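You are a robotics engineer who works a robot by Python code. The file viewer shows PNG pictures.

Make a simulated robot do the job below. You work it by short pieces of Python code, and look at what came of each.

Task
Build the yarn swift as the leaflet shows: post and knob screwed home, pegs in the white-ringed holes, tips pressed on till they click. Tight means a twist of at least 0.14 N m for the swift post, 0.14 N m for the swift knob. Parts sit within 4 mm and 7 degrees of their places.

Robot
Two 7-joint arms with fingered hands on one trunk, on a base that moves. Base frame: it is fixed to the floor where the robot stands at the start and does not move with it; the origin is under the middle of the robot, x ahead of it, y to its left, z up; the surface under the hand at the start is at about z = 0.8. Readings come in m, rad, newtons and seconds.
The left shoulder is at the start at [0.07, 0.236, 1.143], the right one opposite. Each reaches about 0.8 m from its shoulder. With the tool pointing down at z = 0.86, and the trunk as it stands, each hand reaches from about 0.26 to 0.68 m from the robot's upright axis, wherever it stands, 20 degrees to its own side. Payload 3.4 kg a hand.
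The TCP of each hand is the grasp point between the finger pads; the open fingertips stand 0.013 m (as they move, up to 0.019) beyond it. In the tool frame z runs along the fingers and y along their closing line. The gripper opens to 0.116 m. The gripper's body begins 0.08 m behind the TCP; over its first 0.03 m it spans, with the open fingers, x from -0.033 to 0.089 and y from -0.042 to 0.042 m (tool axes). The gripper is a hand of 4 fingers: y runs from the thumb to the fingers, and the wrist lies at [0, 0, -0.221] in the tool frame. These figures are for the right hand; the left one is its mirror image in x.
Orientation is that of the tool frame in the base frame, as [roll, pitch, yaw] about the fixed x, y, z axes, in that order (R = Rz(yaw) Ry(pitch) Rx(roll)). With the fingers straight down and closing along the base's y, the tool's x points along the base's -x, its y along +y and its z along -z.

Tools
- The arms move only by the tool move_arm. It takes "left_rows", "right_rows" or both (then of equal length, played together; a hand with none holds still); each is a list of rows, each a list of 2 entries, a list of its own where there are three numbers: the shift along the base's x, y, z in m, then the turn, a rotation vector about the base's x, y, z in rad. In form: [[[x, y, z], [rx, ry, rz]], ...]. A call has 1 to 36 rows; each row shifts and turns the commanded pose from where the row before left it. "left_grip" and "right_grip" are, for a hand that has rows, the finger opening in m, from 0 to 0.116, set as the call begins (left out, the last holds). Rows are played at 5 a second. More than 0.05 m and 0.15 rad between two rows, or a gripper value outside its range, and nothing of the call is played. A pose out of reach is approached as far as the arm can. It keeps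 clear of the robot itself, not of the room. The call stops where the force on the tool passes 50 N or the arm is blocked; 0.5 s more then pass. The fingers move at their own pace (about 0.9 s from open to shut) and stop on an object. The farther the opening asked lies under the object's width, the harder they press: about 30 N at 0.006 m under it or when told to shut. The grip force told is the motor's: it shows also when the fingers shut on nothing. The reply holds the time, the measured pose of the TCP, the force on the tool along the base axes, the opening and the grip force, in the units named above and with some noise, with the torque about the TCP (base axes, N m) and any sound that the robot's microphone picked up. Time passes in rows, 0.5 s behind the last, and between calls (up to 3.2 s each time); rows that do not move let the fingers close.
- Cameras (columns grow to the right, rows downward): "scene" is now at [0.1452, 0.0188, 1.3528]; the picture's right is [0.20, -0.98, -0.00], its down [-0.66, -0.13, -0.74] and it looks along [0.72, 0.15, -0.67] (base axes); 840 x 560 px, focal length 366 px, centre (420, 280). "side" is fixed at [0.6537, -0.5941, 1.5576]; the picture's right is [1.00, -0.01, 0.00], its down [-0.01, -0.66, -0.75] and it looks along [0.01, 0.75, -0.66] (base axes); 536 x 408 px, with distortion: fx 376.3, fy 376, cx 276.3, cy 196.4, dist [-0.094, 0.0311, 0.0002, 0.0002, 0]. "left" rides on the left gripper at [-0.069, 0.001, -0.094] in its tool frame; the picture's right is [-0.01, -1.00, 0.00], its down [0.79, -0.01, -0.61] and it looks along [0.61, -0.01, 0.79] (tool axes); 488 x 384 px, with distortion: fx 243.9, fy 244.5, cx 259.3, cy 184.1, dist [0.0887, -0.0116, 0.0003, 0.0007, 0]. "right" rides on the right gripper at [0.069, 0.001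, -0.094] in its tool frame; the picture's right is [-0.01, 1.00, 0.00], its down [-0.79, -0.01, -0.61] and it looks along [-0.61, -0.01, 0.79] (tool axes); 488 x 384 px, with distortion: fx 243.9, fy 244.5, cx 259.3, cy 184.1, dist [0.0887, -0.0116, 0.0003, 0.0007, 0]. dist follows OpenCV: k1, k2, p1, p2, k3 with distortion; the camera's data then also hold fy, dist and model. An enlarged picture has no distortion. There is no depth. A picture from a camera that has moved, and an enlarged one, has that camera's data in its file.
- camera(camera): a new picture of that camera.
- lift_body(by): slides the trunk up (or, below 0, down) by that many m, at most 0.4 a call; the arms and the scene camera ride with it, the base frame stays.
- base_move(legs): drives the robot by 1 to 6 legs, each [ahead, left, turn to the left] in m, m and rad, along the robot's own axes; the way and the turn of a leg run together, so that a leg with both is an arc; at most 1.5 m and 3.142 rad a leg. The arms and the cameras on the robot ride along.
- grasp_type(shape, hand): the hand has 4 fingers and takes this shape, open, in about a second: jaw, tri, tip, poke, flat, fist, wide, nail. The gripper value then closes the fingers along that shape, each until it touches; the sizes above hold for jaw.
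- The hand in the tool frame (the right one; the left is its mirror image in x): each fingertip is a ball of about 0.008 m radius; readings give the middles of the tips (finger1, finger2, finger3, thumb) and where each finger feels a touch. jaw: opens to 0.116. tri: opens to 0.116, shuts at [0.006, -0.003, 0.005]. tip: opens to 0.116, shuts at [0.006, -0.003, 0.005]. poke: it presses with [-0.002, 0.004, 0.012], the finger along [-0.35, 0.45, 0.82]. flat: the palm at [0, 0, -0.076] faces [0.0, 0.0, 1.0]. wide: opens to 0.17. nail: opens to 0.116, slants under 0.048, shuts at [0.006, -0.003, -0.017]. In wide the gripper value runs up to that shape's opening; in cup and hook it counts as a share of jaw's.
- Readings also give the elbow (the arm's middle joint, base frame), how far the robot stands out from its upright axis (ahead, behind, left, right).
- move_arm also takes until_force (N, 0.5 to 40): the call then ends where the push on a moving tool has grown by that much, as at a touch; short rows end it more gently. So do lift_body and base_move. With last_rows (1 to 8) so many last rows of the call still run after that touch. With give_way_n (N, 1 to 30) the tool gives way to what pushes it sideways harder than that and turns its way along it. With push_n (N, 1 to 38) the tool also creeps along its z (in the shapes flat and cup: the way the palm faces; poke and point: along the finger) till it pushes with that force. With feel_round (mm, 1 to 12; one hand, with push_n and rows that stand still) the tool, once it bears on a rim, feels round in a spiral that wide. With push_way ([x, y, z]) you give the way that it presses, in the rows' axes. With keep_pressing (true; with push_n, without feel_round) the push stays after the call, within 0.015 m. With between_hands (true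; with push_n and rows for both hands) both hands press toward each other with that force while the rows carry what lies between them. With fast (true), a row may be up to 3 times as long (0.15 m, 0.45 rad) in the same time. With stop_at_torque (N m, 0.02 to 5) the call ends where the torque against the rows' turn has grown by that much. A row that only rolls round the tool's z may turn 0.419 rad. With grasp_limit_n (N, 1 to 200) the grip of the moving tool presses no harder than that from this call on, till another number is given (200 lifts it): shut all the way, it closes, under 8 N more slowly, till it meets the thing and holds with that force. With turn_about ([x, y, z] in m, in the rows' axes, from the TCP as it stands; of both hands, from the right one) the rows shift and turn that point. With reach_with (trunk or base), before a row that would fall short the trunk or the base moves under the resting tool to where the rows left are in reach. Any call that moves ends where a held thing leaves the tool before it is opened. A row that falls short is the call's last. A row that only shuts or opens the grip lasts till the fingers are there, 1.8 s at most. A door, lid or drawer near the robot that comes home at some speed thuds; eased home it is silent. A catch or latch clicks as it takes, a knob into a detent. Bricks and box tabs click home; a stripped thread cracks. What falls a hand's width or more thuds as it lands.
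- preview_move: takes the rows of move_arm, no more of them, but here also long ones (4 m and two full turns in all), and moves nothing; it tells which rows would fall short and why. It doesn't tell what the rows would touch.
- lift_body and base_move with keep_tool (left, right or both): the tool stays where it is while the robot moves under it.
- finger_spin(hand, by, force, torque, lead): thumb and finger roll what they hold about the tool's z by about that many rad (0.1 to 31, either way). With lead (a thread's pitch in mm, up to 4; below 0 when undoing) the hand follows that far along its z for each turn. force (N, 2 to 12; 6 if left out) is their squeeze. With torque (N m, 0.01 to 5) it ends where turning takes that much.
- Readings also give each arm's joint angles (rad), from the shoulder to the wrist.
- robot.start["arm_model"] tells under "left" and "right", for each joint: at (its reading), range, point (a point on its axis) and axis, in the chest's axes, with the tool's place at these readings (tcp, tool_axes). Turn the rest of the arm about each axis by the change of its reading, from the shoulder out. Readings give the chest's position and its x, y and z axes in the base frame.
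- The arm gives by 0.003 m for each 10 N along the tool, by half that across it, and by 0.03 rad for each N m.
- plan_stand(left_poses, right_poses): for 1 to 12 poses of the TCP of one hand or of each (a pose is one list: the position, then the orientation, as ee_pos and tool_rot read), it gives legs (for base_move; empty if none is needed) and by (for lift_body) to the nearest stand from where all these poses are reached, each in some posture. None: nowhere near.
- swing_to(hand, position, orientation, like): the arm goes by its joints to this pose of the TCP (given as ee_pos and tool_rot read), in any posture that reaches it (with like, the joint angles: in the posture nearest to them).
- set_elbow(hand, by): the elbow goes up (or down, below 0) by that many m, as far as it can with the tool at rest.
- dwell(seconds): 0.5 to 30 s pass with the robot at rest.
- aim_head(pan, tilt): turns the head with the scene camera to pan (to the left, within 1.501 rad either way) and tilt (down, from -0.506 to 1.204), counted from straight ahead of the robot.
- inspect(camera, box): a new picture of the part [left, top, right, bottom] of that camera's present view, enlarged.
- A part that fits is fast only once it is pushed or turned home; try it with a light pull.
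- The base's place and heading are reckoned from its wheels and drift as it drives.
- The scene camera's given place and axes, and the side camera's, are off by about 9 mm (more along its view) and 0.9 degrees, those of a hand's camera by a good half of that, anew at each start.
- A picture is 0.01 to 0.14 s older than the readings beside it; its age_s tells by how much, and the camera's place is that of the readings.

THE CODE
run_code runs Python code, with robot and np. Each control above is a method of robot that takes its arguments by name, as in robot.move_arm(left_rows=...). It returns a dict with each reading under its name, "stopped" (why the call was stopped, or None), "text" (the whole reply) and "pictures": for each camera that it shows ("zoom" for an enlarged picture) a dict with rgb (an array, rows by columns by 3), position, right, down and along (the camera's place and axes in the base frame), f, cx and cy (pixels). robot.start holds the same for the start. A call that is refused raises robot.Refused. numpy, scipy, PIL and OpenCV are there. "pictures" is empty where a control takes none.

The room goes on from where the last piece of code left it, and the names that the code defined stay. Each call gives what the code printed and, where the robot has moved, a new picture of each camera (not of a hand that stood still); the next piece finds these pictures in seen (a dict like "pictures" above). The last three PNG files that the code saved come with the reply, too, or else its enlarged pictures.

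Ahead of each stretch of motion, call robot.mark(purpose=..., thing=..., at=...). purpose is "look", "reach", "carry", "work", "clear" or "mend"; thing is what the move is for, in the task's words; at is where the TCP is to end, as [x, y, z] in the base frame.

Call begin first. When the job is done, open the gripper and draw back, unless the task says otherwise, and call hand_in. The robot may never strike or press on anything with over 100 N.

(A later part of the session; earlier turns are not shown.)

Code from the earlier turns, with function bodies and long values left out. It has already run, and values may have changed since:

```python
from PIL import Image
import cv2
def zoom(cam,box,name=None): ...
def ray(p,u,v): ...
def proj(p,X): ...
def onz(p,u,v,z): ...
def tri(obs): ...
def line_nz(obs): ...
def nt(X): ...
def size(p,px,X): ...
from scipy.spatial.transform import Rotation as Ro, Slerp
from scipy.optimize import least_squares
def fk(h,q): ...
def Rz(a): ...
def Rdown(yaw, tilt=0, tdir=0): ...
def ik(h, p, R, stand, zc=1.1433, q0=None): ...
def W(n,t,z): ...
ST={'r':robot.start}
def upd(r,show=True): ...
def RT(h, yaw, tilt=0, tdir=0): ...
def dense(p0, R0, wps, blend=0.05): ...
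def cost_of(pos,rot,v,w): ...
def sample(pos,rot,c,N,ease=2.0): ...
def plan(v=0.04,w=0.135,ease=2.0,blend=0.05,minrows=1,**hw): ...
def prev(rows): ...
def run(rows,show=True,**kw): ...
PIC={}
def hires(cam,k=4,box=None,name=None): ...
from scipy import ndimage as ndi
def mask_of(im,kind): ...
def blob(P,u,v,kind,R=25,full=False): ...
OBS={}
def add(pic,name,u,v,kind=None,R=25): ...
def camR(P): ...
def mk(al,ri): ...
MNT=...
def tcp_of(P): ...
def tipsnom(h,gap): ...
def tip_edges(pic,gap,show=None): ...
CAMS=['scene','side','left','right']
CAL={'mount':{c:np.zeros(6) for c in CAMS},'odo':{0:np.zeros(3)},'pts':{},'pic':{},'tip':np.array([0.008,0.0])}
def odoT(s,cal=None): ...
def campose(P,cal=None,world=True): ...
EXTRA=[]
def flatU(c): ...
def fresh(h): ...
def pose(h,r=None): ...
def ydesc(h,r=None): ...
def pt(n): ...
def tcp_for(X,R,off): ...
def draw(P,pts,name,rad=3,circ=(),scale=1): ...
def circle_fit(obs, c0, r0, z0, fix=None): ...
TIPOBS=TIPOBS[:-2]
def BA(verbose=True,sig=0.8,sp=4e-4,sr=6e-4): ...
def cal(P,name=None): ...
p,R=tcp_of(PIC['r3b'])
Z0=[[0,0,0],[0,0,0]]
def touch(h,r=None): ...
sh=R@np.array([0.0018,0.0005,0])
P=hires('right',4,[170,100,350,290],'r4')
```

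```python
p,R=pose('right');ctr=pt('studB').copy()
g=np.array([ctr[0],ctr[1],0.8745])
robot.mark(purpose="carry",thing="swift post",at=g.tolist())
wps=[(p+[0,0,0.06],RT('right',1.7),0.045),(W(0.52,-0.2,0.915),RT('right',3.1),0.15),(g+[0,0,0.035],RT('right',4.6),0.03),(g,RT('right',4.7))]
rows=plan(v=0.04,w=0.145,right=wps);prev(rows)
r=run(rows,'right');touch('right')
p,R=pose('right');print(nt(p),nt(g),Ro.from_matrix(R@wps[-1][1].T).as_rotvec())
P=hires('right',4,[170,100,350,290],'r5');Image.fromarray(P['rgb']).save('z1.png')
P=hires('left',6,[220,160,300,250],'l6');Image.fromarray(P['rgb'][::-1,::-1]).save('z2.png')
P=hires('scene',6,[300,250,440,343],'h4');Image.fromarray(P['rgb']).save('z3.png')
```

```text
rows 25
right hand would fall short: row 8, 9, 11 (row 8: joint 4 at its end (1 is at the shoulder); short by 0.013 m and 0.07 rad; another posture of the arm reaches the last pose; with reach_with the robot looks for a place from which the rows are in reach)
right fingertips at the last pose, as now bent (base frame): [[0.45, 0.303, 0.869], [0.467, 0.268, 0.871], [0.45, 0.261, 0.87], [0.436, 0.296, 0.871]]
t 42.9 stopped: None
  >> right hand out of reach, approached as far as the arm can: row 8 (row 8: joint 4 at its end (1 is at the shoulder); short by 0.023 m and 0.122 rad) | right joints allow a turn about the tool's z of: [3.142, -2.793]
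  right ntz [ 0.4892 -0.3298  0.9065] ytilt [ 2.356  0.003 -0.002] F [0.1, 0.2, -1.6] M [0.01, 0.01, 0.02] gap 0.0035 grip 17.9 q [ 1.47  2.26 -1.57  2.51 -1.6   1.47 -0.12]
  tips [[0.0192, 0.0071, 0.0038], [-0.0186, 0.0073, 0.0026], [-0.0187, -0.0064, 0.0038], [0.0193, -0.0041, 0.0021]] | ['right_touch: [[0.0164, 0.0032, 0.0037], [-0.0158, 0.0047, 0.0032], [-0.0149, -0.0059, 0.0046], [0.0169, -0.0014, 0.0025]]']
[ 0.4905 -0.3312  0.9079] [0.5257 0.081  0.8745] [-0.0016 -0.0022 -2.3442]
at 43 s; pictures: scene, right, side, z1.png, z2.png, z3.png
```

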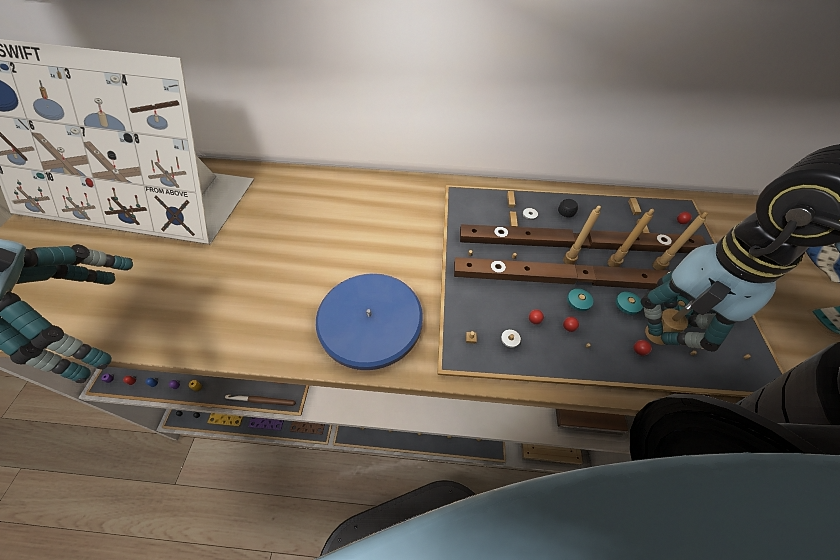

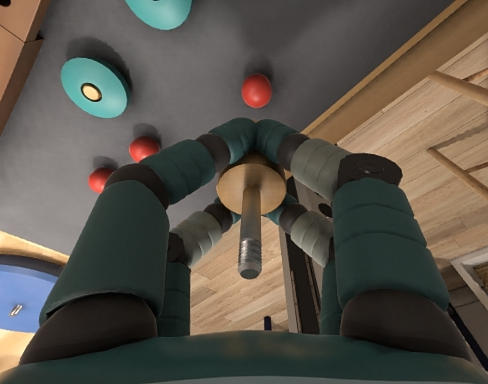

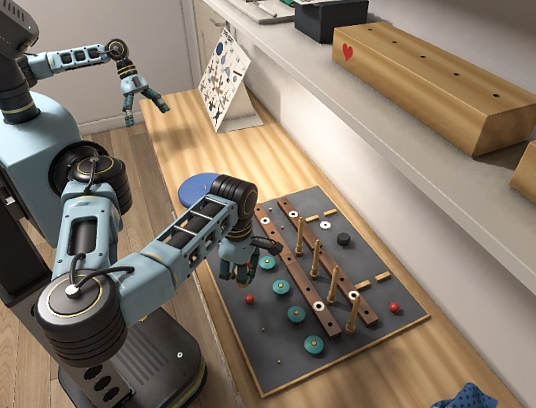

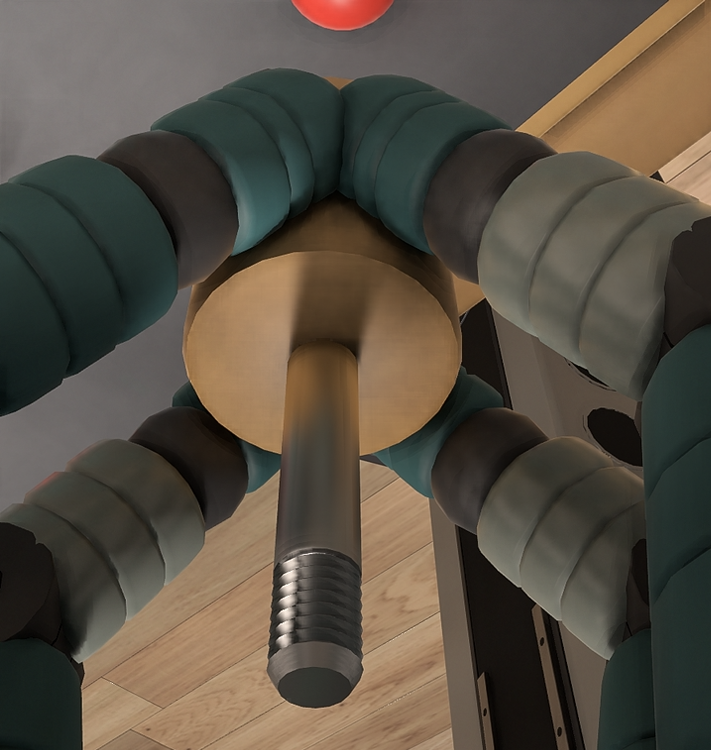

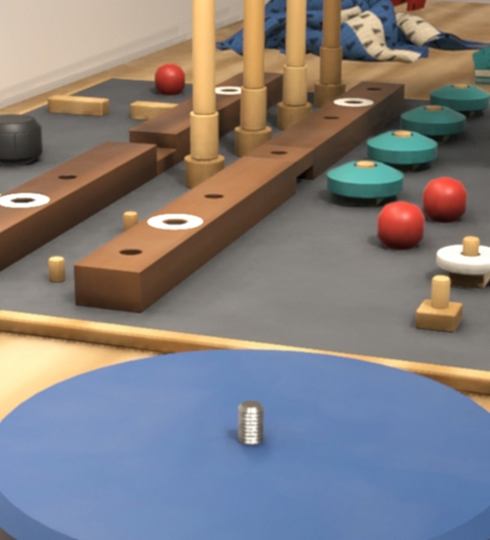

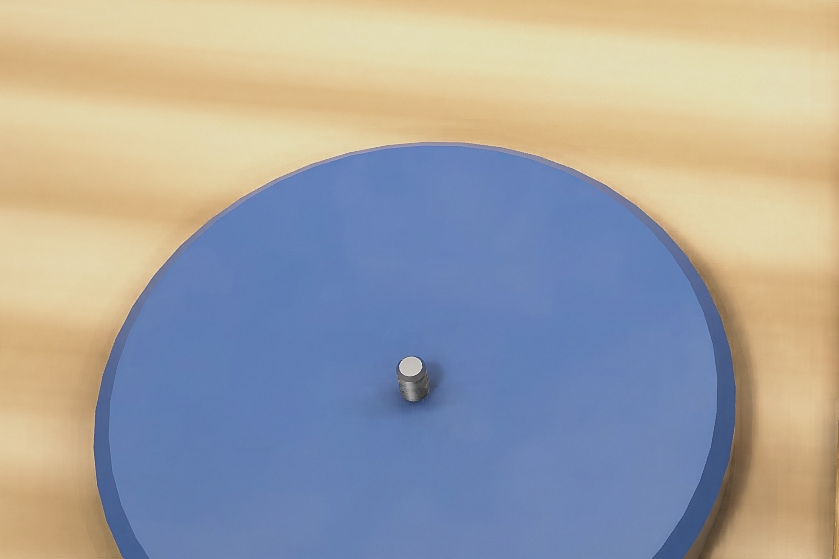

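```python
def okrows(rows):
    n=len(next(iter(rows.values())));k=int(np.ceil(n/36));rr=rows
    if k>1:
        def comb(v):
            o=[]
            for i in range(0,n,k):
                Rr=Ro.identity()
                for x in v[i:i+k]: Rr=Ro.from_rotvec(x[1])*Rr
                o.append([np.sum([x[0] for x in v[i:i+k]],0).tolist(),Rr.as_rotvec().tolist()])
            return o
        rr={a:comb(v) for a,v in rows.items()}
    t=robot.preview_move(**rr)['text']
    ok='every row is in reach' in t
    if not ok: print('rows',n,t)
    return ok
def go(rows,show='right',**kw):
    if not okrows(rows): raise RuntimeError('not in reach')
    print('rows',len(next(iter(rows.values()))));return run(rows,show,**kw)
wps=[(W(0.55,-0.24,0.915),RT('right',2.8),0.08),(W(0.54,-0.05,0.915),RT('right',3.7),0.08),(g+[0,0,0.035],RT('right',4.4),0.03),(g,RT('right',4.5))]
r=go(plan(v=0.04,w=0.145,right=wps));touch('right')
p,R=pose('right');print(nt(p),nt(g),Ro.from_matrix(R@wps[-1][1].T).as_rotvec())
P=hires('right',4,[170,100,350,290],'r5');Image.fromarray(P['rgb']).save('z1.png')
P=hires('left',6,[220,160,300,250],'l7');Image.fromarray(P['rgb']).save('z2.png')
P=hires('scene',6,[300,250,440,343],'h5');Image.fromarray(P['rgb']).save('z3.png')
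```

```text
rows 17
t 46.9 stopped: None
  >> right joints allow a turn about the tool's z of: [4.189, -1.745]
  right ntz [0.5239 0.0819 0.8757] ytilt [-1.778 -0.004  0.006] F [0.0, 0.2, -1.1] M [0.02, -0.04, 0.0] gap 0.0034 grip 17.9 q [ 1.46  0.52 -1.58  1.86 -1.68  1.53 -1.17]
  tips [[0.0192, 0.0071, 0.0038], [-0.0186, 0.0073, 0.0026], [-0.0187, -0.0064, 0.0038], [0.0193, -0.0041, 0.0021]] | ['right_touch: [[0.0161, 0.0037, 0.0038], [-0.0152, 0.0053, 0.0015], [-0.0147, -0.0053, 0.0042], [0.0168, -0.0032, 0.0023]]']
[0.5244 0.082  0.8757] [0.5257 0.081  0.8745] [0.0025 0.004  0.006 ]
at 47 s; pictures: scene, right, side, z1.png, z2.png, z3.png
```

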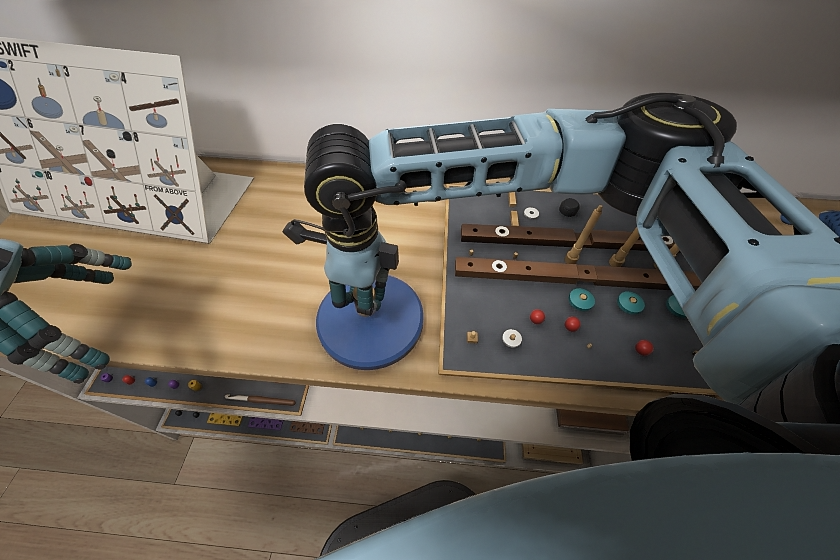

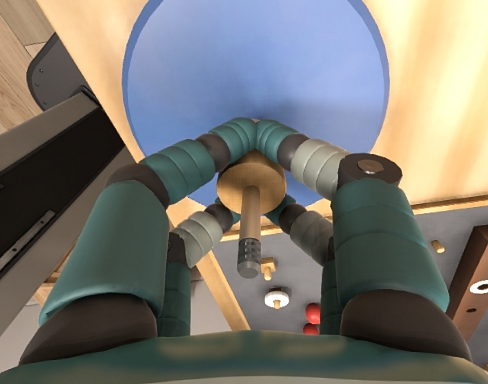

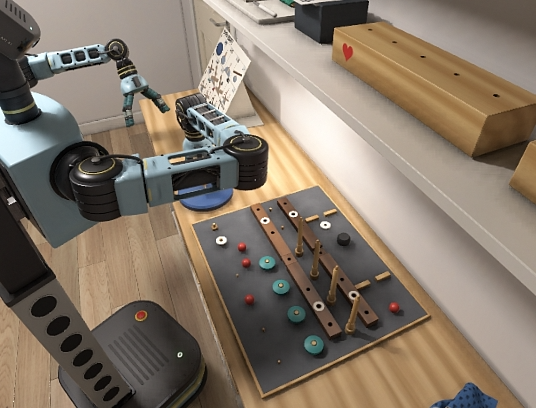

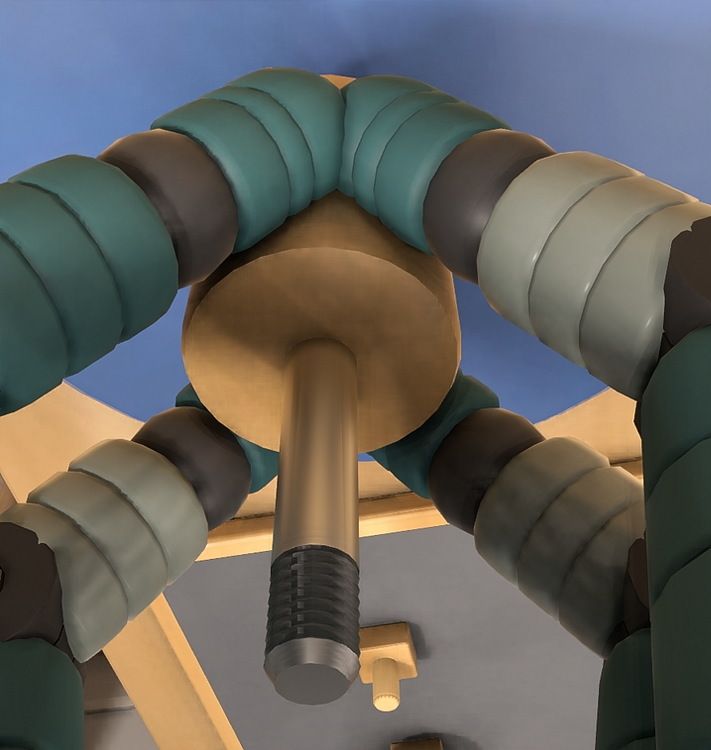

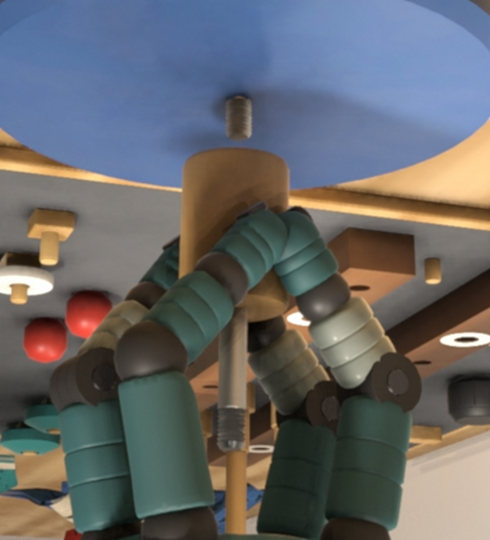

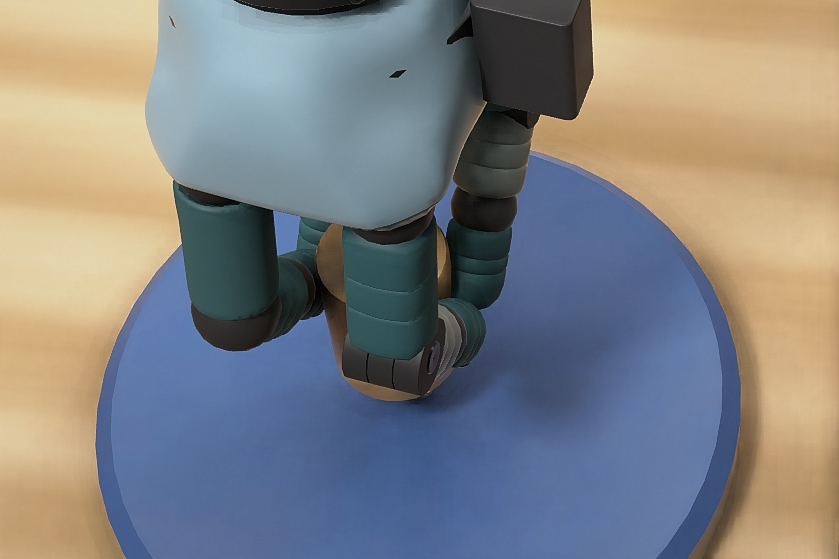

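```python
def axis_fit(obs,x0,prior=(0.01,0.01,0.01,0.1,0.1),verbose=True):
    # x=(point on axis, tilt x, tilt y); obs: (P,kind,s,r,[uv..]) kind: 'c' circle at height s, 'l' side line, 'p' centre point, 's' sphere
    D=[(np.array(P['position']),k,s,r,np.array([ray(P,u,v) for u,v in uvs])) for P,k,s,r,uvs in obs]
    x0=np.r_[x0,0,0][:5]
    def f(x):
        a=np.array([x[3],x[4],1.]);a/=np.linalg.norm(a);e=[]
        e1=np.cross(a,[0,1,0]);e1/=np.linalg.norm(e1);e2=np.cross(a,e1);th=np.linspace(0,2*np.pi,1441)
        for o,k,s,r,d in D:
            c=x[:3]+a*s
            if k=='c':
                Q=c+r*(np.cos(th)[:,None]*e1+np.sin(th)[:,None]*e2)-o
                for di in d:
                    q=Q-np.outer(Q@di,di);j=np.argmin((q*q).sum(1)[:-1]);t=q[j+1]-q[j-1 if j else -2];nrm=np.cross(di,t);e.append(q[j]@nrm/np.linalg.norm(nrm))
            elif k=='l':
                n=np.cross(d,a);e+=list(np.abs(n@(c-o))/np.linalg.norm(n,axis=1)-r)
            elif k=='s': e+=list(np.linalg.norm(np.cross(d,c-o),axis=1)-r)
            else:
                for di in d: e+=list(np.cross(di,c-o))
        return np.r_[np.array(e)/0.0002,(x-x0)/np.array(prior)]
    s=least_squares(f,x0,x_scale=[1e-3]*3+[1e-2]*2,loss='soft_l1',f_scale=2,diff_step=None)
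    sg=np.sqrt(np.diag(np.linalg.inv(s.jac.T@s.jac)));x=s.x
    if verbose: print(' fit ntz',nt(x[:3]),'tilt n,t',np.round(nt([x[3],x[4],0])[:2],4),'+-',np.round(sg*1000,1),'res mm',np.round(np.abs(s.fun[:-5]).max()*0.2,2))
    return x
def edge_pts(P,c,r,angs=None,Rc=np.eye(3),win=10,minc=6,score=None):
    # strongest edge across a projected circle
    im=cv2.GaussianBlur(P['rgb'].astype(np.float32),(0,0),1.0);out=[]
    if score is not None: im=score(im)[...,None]
    for a in (np.linspace(0,2*np.pi,48,endpoint=False) if angs is None else angs):
        q=lambda a: proj(P,np.array(c)+Rc@np.array([r*np.cos(a),r*np.sin(a),0]))
        uv=q(a);t=q(a+0.01)-q(a-0.01);n=np.array([t[1],-t[0]])/np.linalg.norm(t)
        if not(win<uv[0]<im.shape[1]-win-1 and win<uv[1]<im.shape[0]-win-1): continue
        s=np.arange(-win,win+.01,0.25);v=np.stack([ndi.map_coordinates(im[...,k],[uv[1]+n[1]*s,uv[0]+n[0]*s],order=1) for k in range(im.shape[2])],1)
        gr=np.linalg.norm(v[4:]-v[:-4],axis=1);j=np.argmax(gr)
        if gr[j]>minc and 0<j<len(gr)-1: out.append(tuple(uv+n*s[j+2]))
    return out
def shifted(P,d): return dict(P,position=np.array(P['position'])+d)
PIC['r5w']=hires('right',2,[100,0,410,260])
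zb=pt('studfootB')[2]
for nm in ('r5w','h5','h4'):
    P=cal(nm);e=edge_pts(P,[ctr[0],ctr[1],zb-0.005],0.085,win=8,minc=12,score=lambda im:im[...,2]-im[...,0])
    o=np.array(P['position']);e=[q for q in e if abs(np.linalg.norm((onz(P,*q,zb-0.005)-ctr)[:2])-0.085)<0.003]
    print(nm,len(e));x=axis_fit([(P,'c',0,0.085,e)],[ctr[0],ctr[1],zb-0.005],prior=(.01,.01,1e-5,1e-5,1e-5))
print('left',nt(tri([(cal('l7'),239,133),(cal('h4'),411,366.5)])[0]),nt(ctr))
Pr,Pl,Ph=cal('r5'),cal('l7'),cal('h5')
oR=[(Pr,'p',0.085,0,[(310,683)]),(Pr,'c',0.045,0.016,[(182,342),(320,247),(458,352),(240,438),(400,437)]),(Pr,'c',0,0.016,[(338,75)])]
oL=[(Pl,'l',0,0.016,[(182,170),(179.5,270),(289.5,175)]),(Pl,'c',0,0.016,[(236,149)]),(Pl,'p',0.085,0,[(231,444)])]
oH=[(Ph,'c',0,0.016,[(390,401),(360,392),(418,396)]),(Ph,'c',0.045,0.016,[(316.5,255),(451.5,262)])]
x0=np.r_[ctr[:2],0.841]
axis_fit(oR,x0);axis_fit(oL+oH,x0);xf=axis_fit(oR+oL+oH,x0)
```

```text
r5w 24
 fit ntz [0.5258 0.0808 0.8167] tilt n,t [-0. -0.] +- [0.1 0.1 0.  0.  0. ] res mm 1.54
h5 23
 fit ntz [0.526  0.0817 0.8167] tilt n,t [-0. -0.] +- [0.1 0.1 0.  0.  0. ] res mm 0.27
h4 32
 fit ntz [0.5259 0.0817 0.8167] tilt n,t [-0. -0.] +- [0.1 0.1 0.  0.  0. ] res mm 0.24
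left [0.5249 0.0815 0.8325] [0.5257 0.081  0.8328]
 fit ntz [0.5234 0.0821 0.841 ] tilt n,t [-0.006 -0.026] +- [0.3 0.5 0.5 6.  8.9] res mm 0.75
 fit ntz [0.5233 0.0809 0.8439] tilt n,t [-0.0303  0.0428] +- [0.3 0.4 0.3 8.4 9.6] res mm 2.75
 fit ntz [0.5236 0.0824 0.8433] tilt n,t [-0.0067  0.0009] +- [0.2 0.2 0.2 5.  5. ] res mm 2.27
at 47 s; pictures: 321_zoom.png, 322_zoom.png, 323_zoom.png
```

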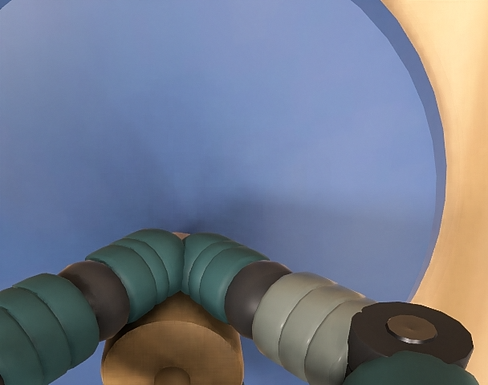

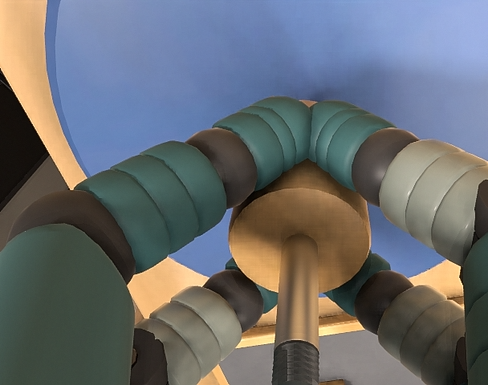

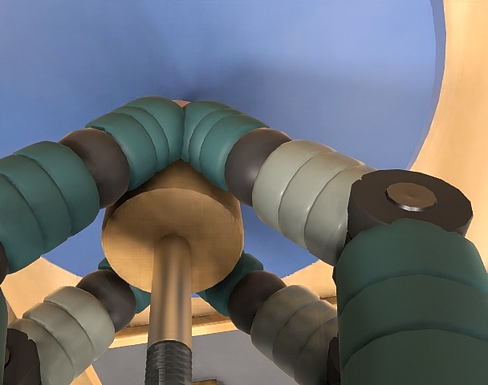

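```python
p,R=pose('right');dxy=W(0.0018,-0.0008,0);Rt=RT('right',4.5)
robot.mark(purpose="carry",thing="swift post",at=(p+dxy+[0,0,-0.012]).tolist())
rows=plan(v=0.003,ease=0,right=[(p+dxy+[0,0,-0.003],Rt,0.001),(p+dxy+[0,0,-0.021],Rt)])
r=go(rows,until_force=3);touch('right')
print(nt(pose('right')[0]))
P=hires('left',6,[220,160,300,250],'l8');Image.fromarray(P['rgb'][::-1,::-1]).save('z2.png')
```

```text
rows 8
t 48.8 stopped: stopped in row 7 (right hand): the force on the tool changed by as much as was asked; the commanded pose now lies on the row's line, as far along as the tool got
  >> right joints allow a turn about the tool's z of: [4.189, -1.745] | stopped in row 7 (right hand): the force on the tool changed by as much as was asked; the commanded pose now lies on the row's line, as far along as the tool got
  right ntz [0.526  0.0807 0.8631] ytilt [-1.788 -0.007 -0.004] F [-1.2, -0.7, -0.8] M [-0.03, -0.01, 0.01] gap 0.0034 grip 17.8 q [ 1.44  0.52 -1.6   1.84 -1.7   1.52 -1.18]
  tips [[0.0192, 0.0071, 0.0038], [-0.0186, 0.0073, 0.0026], [-0.0187, -0.0064, 0.0038], [0.0193, -0.0041, 0.0021]] | ['right_touch: [[0.0157, 0.0037, 0.0033], [-0.0147, 0.0047, 0.0024], [-0.0145, -0.0047, 0.0041], [0.0169, -0.0031, 0.0021]]']
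[0.5265 0.0799 0.8634]
at 49 s; pictures: scene, right, side, z2.png
```

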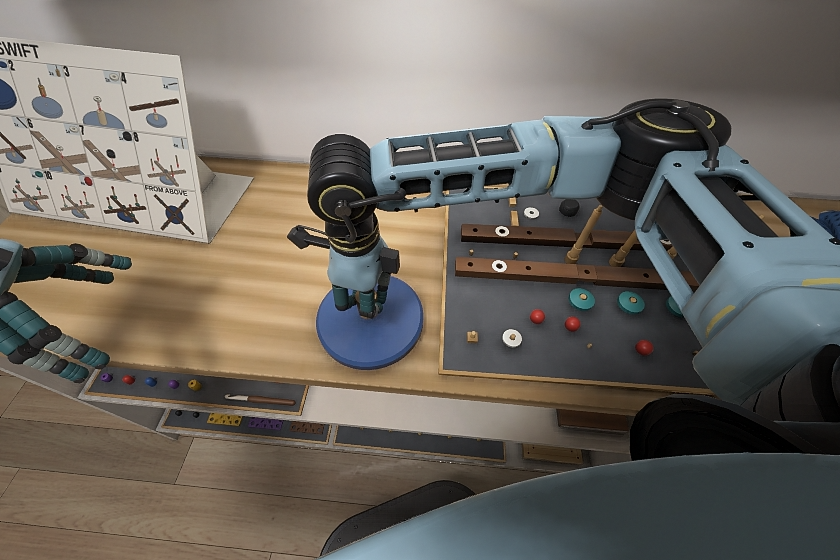

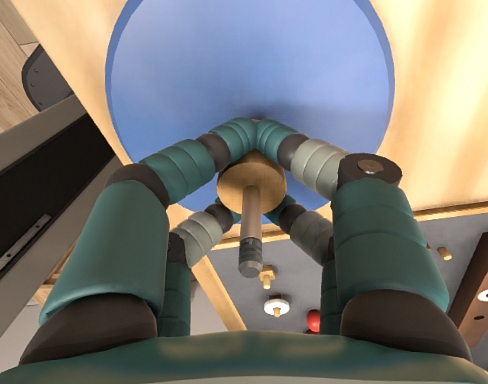

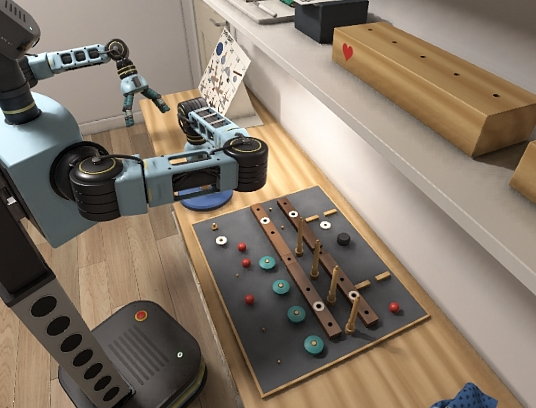

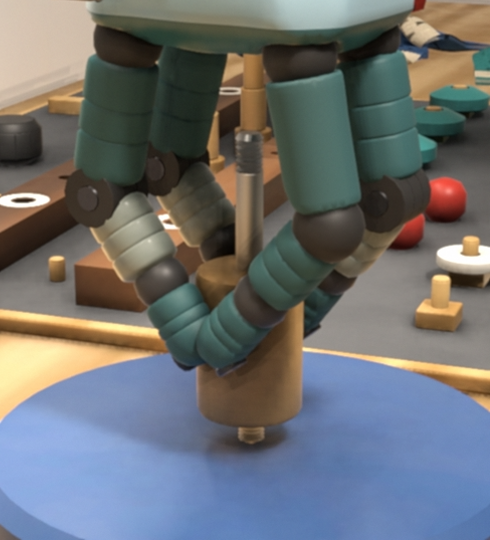

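```python
p,R=pose('right');off=W(0.5258,0.0810,p[2])-p;print(off)
robot.mark(purpose="work",thing="swift post",at=p.tolist())
rows={'right_rows':[Z0]*2+[[[0,0,0],[0,0,-a]] for a in [0.06,0.11]+[0.145]*26+[0.1]]}
r=go(rows,push_n=5,stop_at_torque=0.15,turn_about=off.tolist());touch('right')
print(nt(pose('right')[0]))
P=hires('left',6,[220,160,300,250],'l8');Image.fromarray(P['rgb'][::-1,::-1]).save('z2.png')
```

```text
[-0.0011  0.0007  0.    ]
rows 31
t 55.5 stopped: None
  >> right joints allow a turn about the tool's z of: [0.175, -5.76]
  right ntz [0.5257 0.0822 0.8565] ytilt [ 0.458 -0.002 -0.003] F [-1.8, -9.2, 3.5] M [-0.1, 0.03, -0.01] gap 0.0031 grip 17.7 q [ 1.19  0.49 -1.35  1.83 -1.88  1.69  2.82]
  tips [[0.0192, 0.0071, 0.0038], [-0.0193, 0.0069, 0.0029], [-0.0187, -0.0064, 0.0038], [0.0193, -0.0041, 0.0021]] | ['right_touch: [[0.0159, 0.0052, 0.0056], [-0.0154, 0.005, 0.0024], [-0.0147, -0.0042, 0.0038], [0.0173, -0.0027, 0.0012]]']
[0.5261 0.0821 0.8576]
at 55 s; pictures: scene, right, side, z2.png
```

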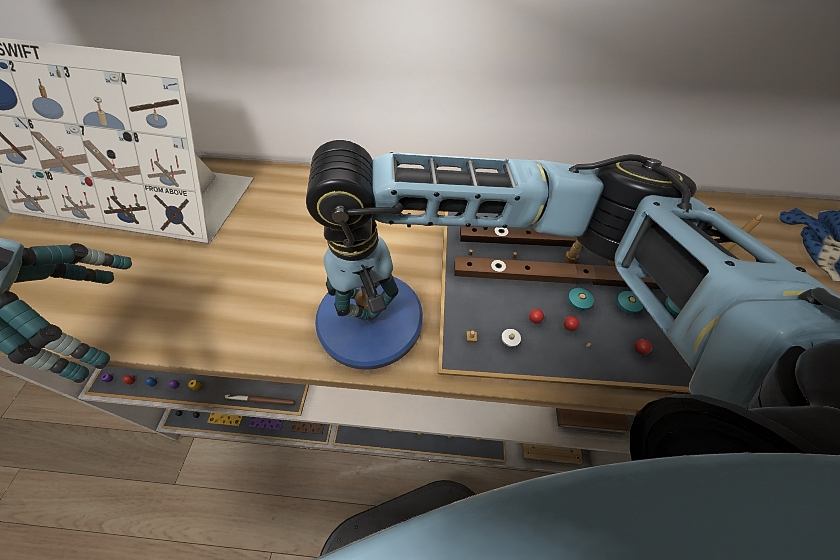

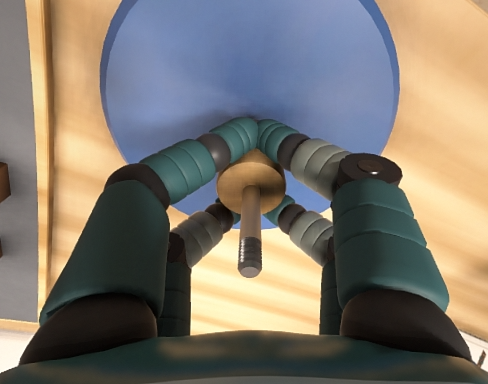

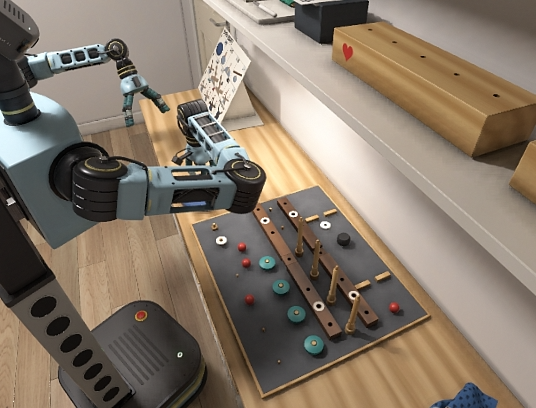

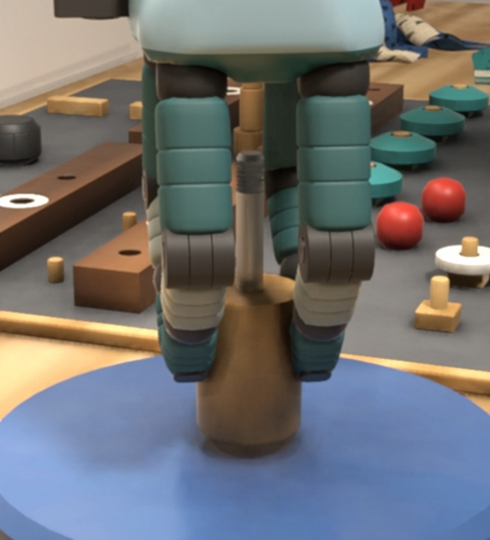

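```python
def on_axis(P,u,v,c):
    d=ray(P,u,v);o=np.array(P['position']);s=((np.array(c)-o)[:2]@d[:2])/(d[:2]@d[:2]);X=o+s*d;return X
Pl=cal('l8');H_,W_=Pl['rgb'].shape[:2];print(W_,H_)
print('top',nt(on_axis(Pl,W_-1-250,H_-1-155,ctr)),'stud top',nt(on_axis(cal('l7'),239,135,ctr)),'top before',nt(on_axis(cal('l7'),231,445,ctr)))
draw(Pl,[],'z1.png',circ=[([ctr[0],ctr[1],zb],0.016),([ctr[0],ctr[1],zb+0.085],0.003)],scale=2)
```

```text
490 540
top [0.5256 0.0809 0.9098] stud top [0.5242 0.0804 0.8321] top before [0.5223 0.0798 0.9264]
at 55 s; pictures: z1.png
```

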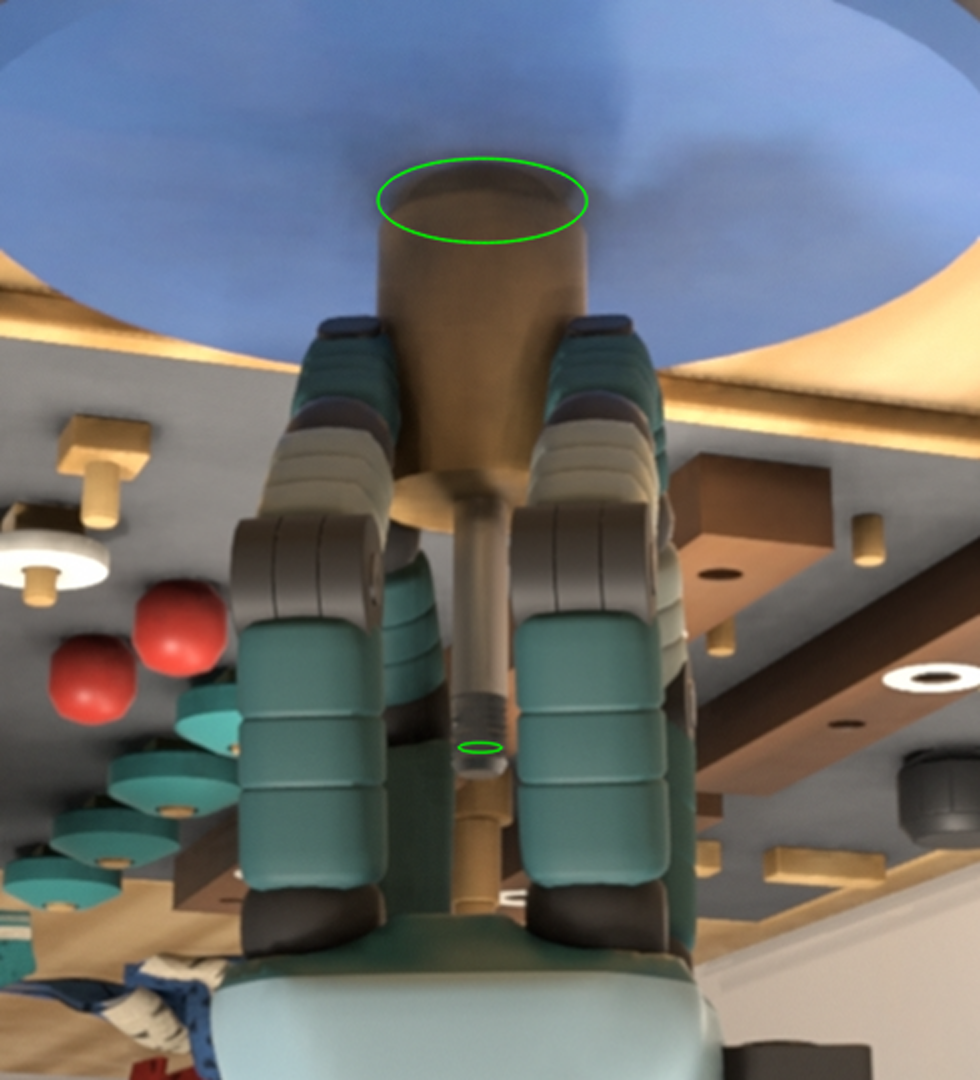

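```python
def roll_rows(h,ang,step=0.40):
    # ang>0: clockwise seen from above (about the tool's +z)
    z=pose(h)[1][:,2];n=int(np.ceil(abs(ang)/step+1));w=np.ones(n);w[0]=w[-1]=0.5;w=w/w.sum()*ang
    return [[[0,0,0],(z*a).tolist()] for a in w]
def zline(h='right'):
    r=ST['r'];print('   z',round(r[h+'_ee_pos'][2],4),'Mz',r[h+'_moment'][2],'F',r[h+'_wrist_force'],'q7',r[h+'_joint angles'][6])
p,R=pose('right');Rv=RT('right',ydesc('right')[0])
fix=Ro.from_matrix(Rv@R.T).as_rotvec();print(fix)
rows={'right_rows':[Z0,[W(-0.0008,-0.0022,0.0005).tolist(),fix.tolist()]]}
z=np.array([0,0,-1.]);w=np.ones(15);w[0]=w[-1]=0.5;w=w/w.sum()*5.6
rows['right_rows']+=[[[0,0,0],(-z*a).tolist()] for a in w]
r=go(rows,right_grip=0.03);print(nt(pose('right')[0]))
P=hires('right',4,[170,100,350,290],'r6')
draw(cal('r6'),[],'z1.png',circ=[([ctr[0],ctr[1],0.9098],0.003),([ctr[0],ctr[1],0.9098-0.04],0.016)])
```

```text
[-0.0007 -0.0022  0.0017]
rows 17
t 61.2 stopped: None
  >> right joints allow a turn about the tool's z of: [5.76, -0.175]
  right ntz [0.5247 0.0798 0.858 ] ytilt [-0.227  0.003 -0.005] F [-0.6, -0.2, -0.2] M [0.03, 0.02, -0.01] gap 0.0317 grip 0.1 q [ 1.45  0.51 -1.63  1.85 -1.71  1.49 -2.72]
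[0.5251 0.081  0.8573]
at 61 s; pictures: scene, right, side, z1.png
```

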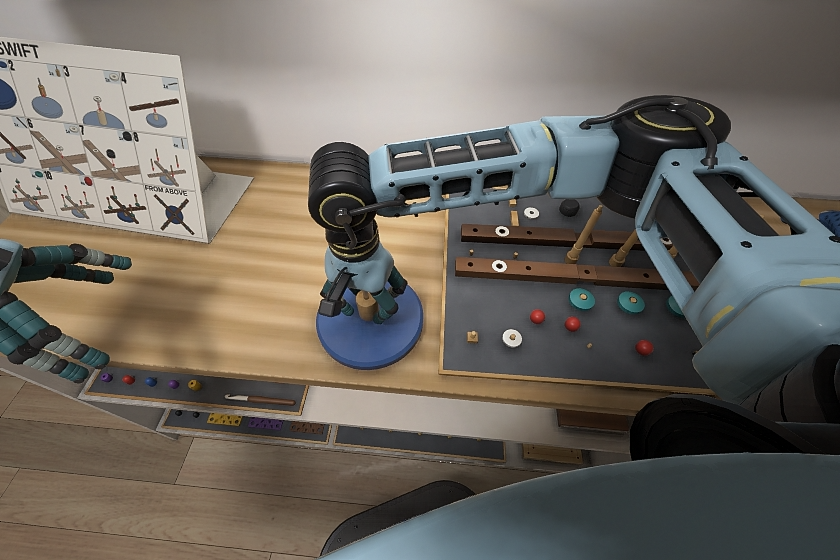

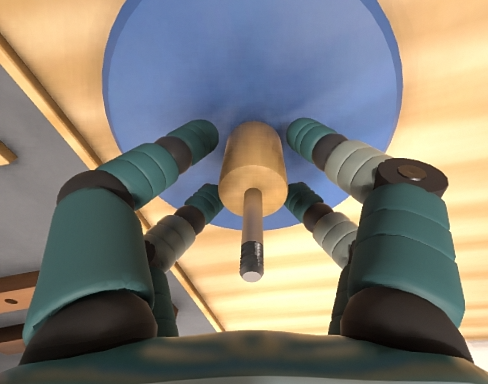

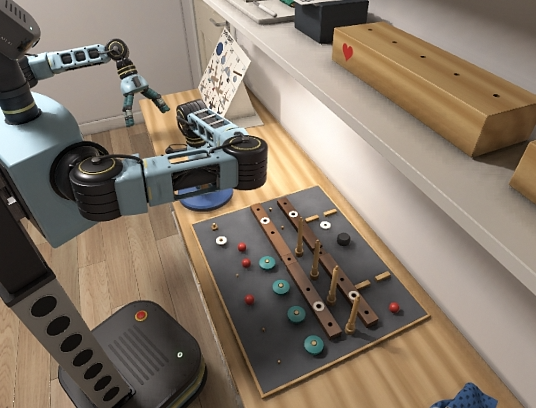

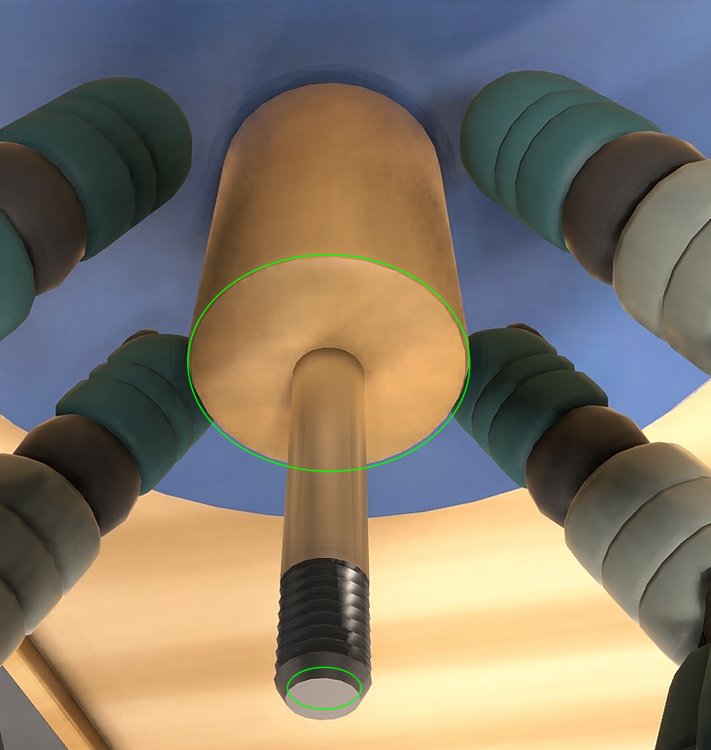

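```python
p,R=pose('right');sh=W(0.5258,0.0811,p[2]-0.001)-p
r=upd(robot.move_arm(right_rows=[[sh.tolist(),[0,0,0]]]+[Z0]*4,right_grip=0.0,grasp_limit_n=6),'right');touch('right');z0=pose('right')[0][2]
w=np.ones(28);w[0]=w[-1]=0.5;w=w/w.sum()*5.5
rows={'right_rows':[[[0,0,0],[0,0,-a]] for a in w]}
r=go(rows,push_n=2,stop_at_torque=0.10);touch('right');print(z0,pose('right')[0][2])
P=hires('left',6,[220,160,300,250],'l9');Image.fromarray(P['rgb']).save('z2.png')
```

```text
t 62.7 stopped: None
  >> right joints allow a turn about the tool's z of: [5.76, -0.175]
  right ntz [0.5251 0.0817 0.8561] ytilt [-0.23   0.005 -0.006] F [-0.1, 0.2, -0.1] M [0.0, 0.02, -0.02] gap 0.0086 grip 4.2 q [ 1.45  0.51 -1.64  1.84 -1.71  1.49 -2.72]
  tips [[0.0197, 0.0122, 0.0041], [-0.0201, 0.0121, 0.0038], [-0.0182, -0.0124, 0.0045], [0.0188, -0.0117, 0.0031]] | ['right_mean force: [-0.41, -0.19, 0.28]', 'right_touch: [[0.0142, 0.0078, 0.0039], [-0.0142, 0.0085, 0.0039], [-0.0145, -0.0075, 0.0038], [0.014, -0.0081, 0.004]]']
rows 28
t 68.8 stopped: None
  >> right joints allow a turn about the tool's z of: [0.349, -5.76]
  right ntz [0.5261 0.0807 0.8519] ytilt [ 0.558 -0.002 -0.007] F [-2.8, -1.5, 0.7] M [0.01, 0.01, 0.06] gap 0.0086 grip 5.7 q [ 1.12  0.48 -1.28  1.84 -1.94  1.74  2.7 ]
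  tips [[0.0194, 0.0095, 0.0043], [-0.0188, 0.0101, 0.0043], [-0.0195, -0.0103, 0.0027], [0.0184, -0.0097, 0.0036]] | ['right_touch: [[0.0141, 0.0076, 0.0042], [-0.013, 0.0083, 0.0042], [-0.0142, -0.007, 0.0029], [0.0137, -0.0068, 0.0043]]']
0.8564259840580717 0.8534445055655461
at 69 s; pictures: scene, right, side, z2.png
```

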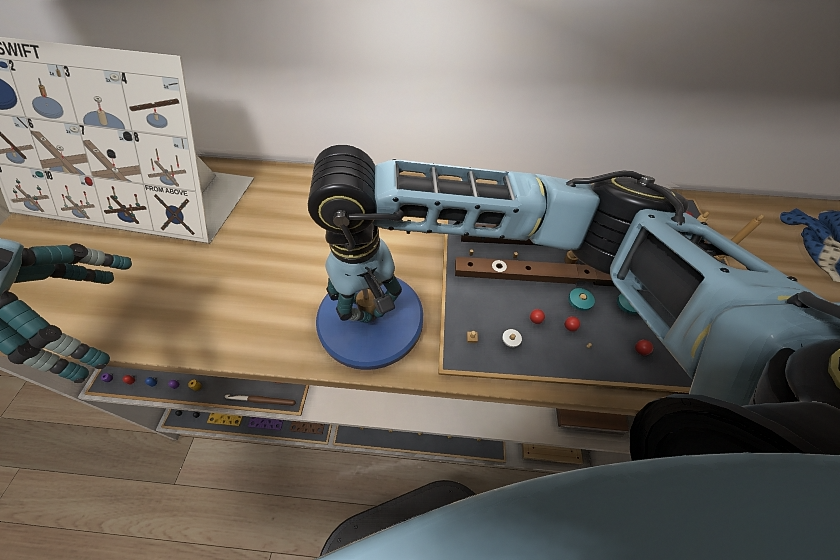

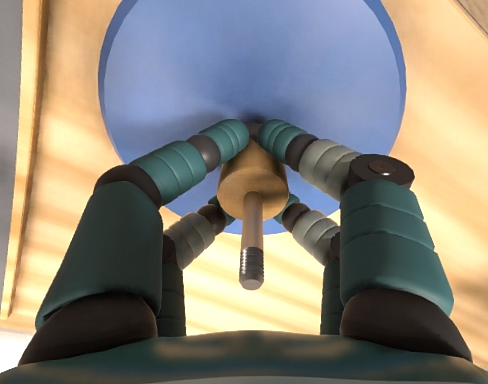

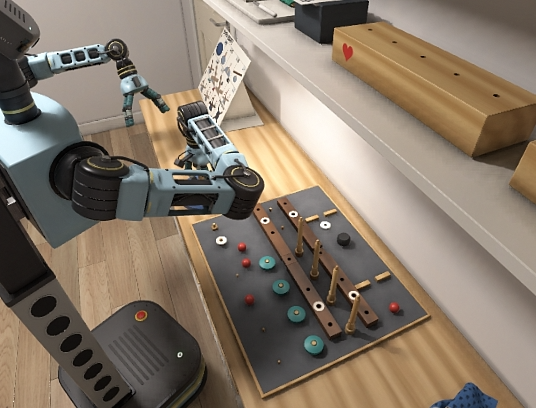

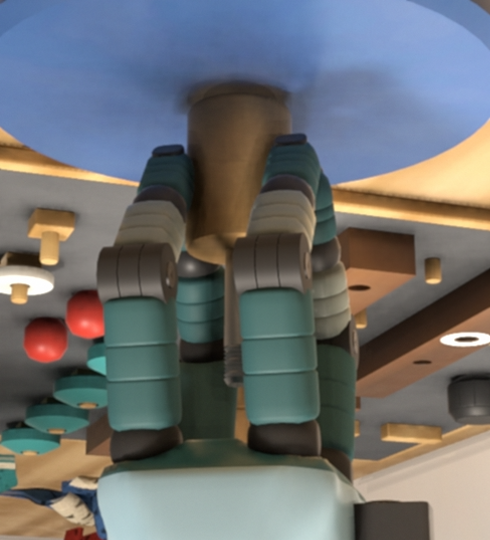

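```python
a=PIC['l8']['rgb'][60:420,170:310];b=PIC['l9']['rgb'][60:420,170:310]
im=cv2.resize(np.hstack([a,b]),None,fx=3,fy=3,interpolation=cv2.INTER_CUBIC);im=(255*(im/255.)**0.6).astype(np.uint8)
Image.fromarray(im).save('z1.png')
P=hires('right',4,[170,100,350,300],'r7')
draw(cal('r7'),[],'z2.png',circ=[([ctr[0],ctr[1],0.9098],0.003),([ctr[0],ctr[1],0.9098-0.04],0.016)])
```

```text
at 69 s; pictures: z1.png, z2.png
```

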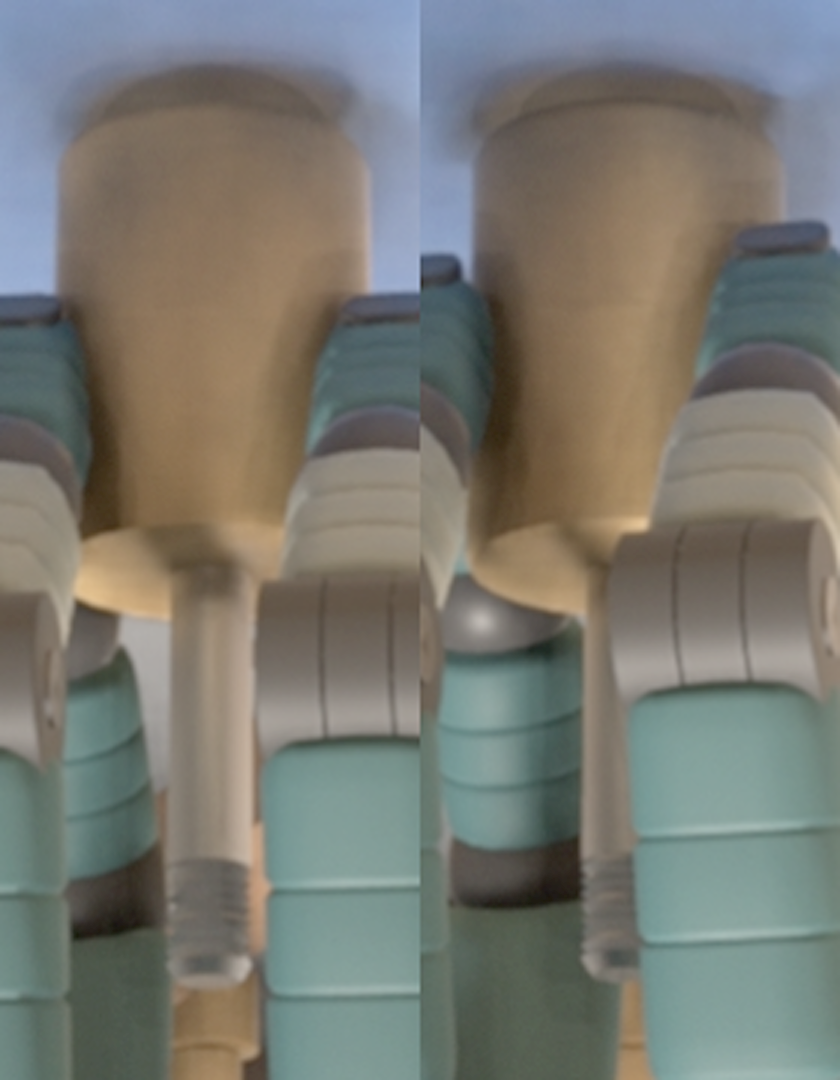

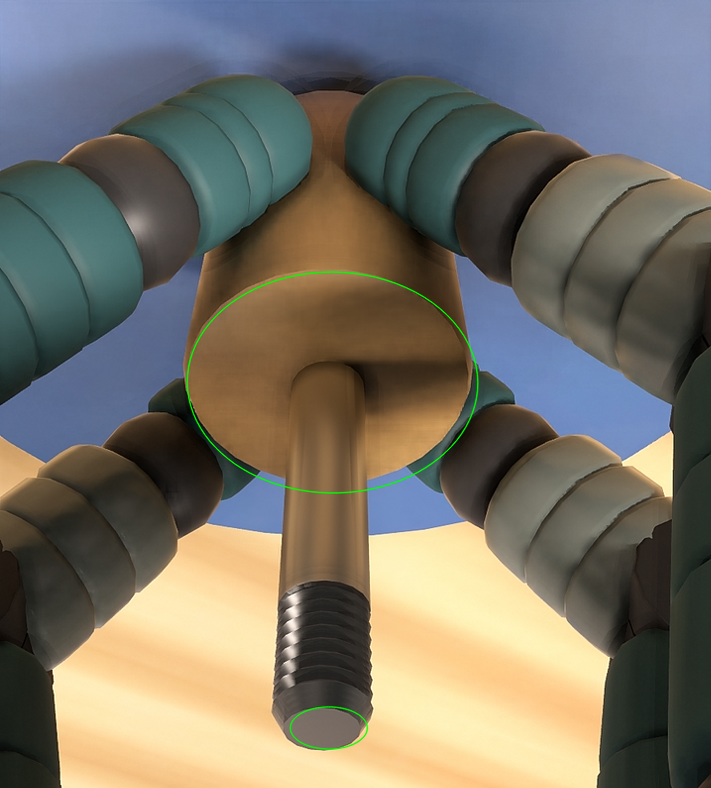

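```python
def spin_rows(ang,step=0.40):
    n=int(np.ceil(abs(ang)/step+1));w=np.ones(n);w[0]=w[-1]=0.5;w=w/w.sum()*ang
    return [[[0,0,0],[0,0,-a]] for a in w]
def rewind(ang,dz=0,opening=0.028):
    return go({'right_rows':[[[0,0,dz],[0,0,0]]]+spin_rows(-ang)},right_grip=opening)
def stroke(ang,step=0.4,lim=8,tq=0.10,push=1.5,axis=None):
    sh=np.zeros(3)
    if axis is not None:
        p,R=pose('right');sh=np.array(axis)-p;sh[2]=0
    upd(robot.move_arm(right_rows=[[sh.tolist(),[0,0,0]]]+[Z0]*2,right_grip=0.0,grasp_limit_n=lim),False)
    kw=dict(push_n=push) if push else {}
    r=go({'right_rows':spin_rows(ang,step)},stop_at_torque=tq,**kw);touch('right');return r
AX=W(0.5256,0.0811,0)
def post_top(nm):
    P=hires('right',5,[205,235,300,310],nm);P=cal(nm);return P
ims=[]
r=rewind(5.5,0.002);P=post_top('t1');ims.append(P);L1=hires('left',6,[220,160,300,221])
r=stroke(5.5,axis=AX)
if not r['stopped']:
    r=rewind(5.5);P=post_top('t2');ims.append(P);L2=hires('left',6,[220,160,300,221])
for i,P in enumerate(ims): draw(P,[],'z%d.png'%(i+1),circ=[([ctr[0],ctr[1],0.9098],0.003)])
Image.fromarray(cv2.resize(np.hstack([L1['rgb'][60:300,170:310],L2['rgb'][60:300,170:310]]),None,fx=3,fy=3,interpolation=cv2.INTER_CUBIC)).save('z3.png')
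```

```text
rows 16
t 72.5 stopped: None
  >> right joints allow a turn about the tool's z of: [5.934, -0.175]
  right ntz [0.5256 0.0806 0.8527] ytilt [-0.222  0.003 -0.   ] F [0.1, 0.2, -0.9] M [-0.03, -0.02, 0.0] gap 0.0284 grip 0.1 q [ 1.43  0.51 -1.62  1.85 -1.73  1.49 -2.73]
rows 15
t 77.4 stopped: None
  >> right joints allow a turn about the tool's z of: [0.349, -5.76]
  right ntz [0.5248 0.0806 0.8518] ytilt [ 0.559  0.006 -0.005] F [1.0, 1.1, 1.6] M [0.0, -0.01, 0.04] gap 0.0075 grip 5.8 q [ 1.08  0.47 -1.25  1.84 -1.98  1.77  2.7 ]
  tips [[0.0188, 0.0093, 0.0042], [-0.0182, 0.0098, 0.004], [-0.0188, -0.0111, 0.0035], [0.0192, -0.0091, 0.004]] | ['right_touch: [[0.0126, 0.0069, 0.003], [-0.0137, 0.0063, 0.0039], [-0.0144, -0.0092, 0.003], [0.0146, -0.0057, 0.0039]]']
rows 16
t 81.8 stopped: None
  >> right joints allow a turn about the tool's z of: [5.934, -0.175]
  right ntz [0.5255 0.0811 0.8503] ytilt [-0.223  0.004 -0.001] F [-0.7, -0.8, -0.3] M [0.01, 0.02, 0.0] gap 0.027 grip 0.1 q [ 1.42  0.51 -1.61  1.85 -1.74  1.5  -2.73]
at 82 s; pictures: scene, right, side, z1.png, z2.png, z3.png
```

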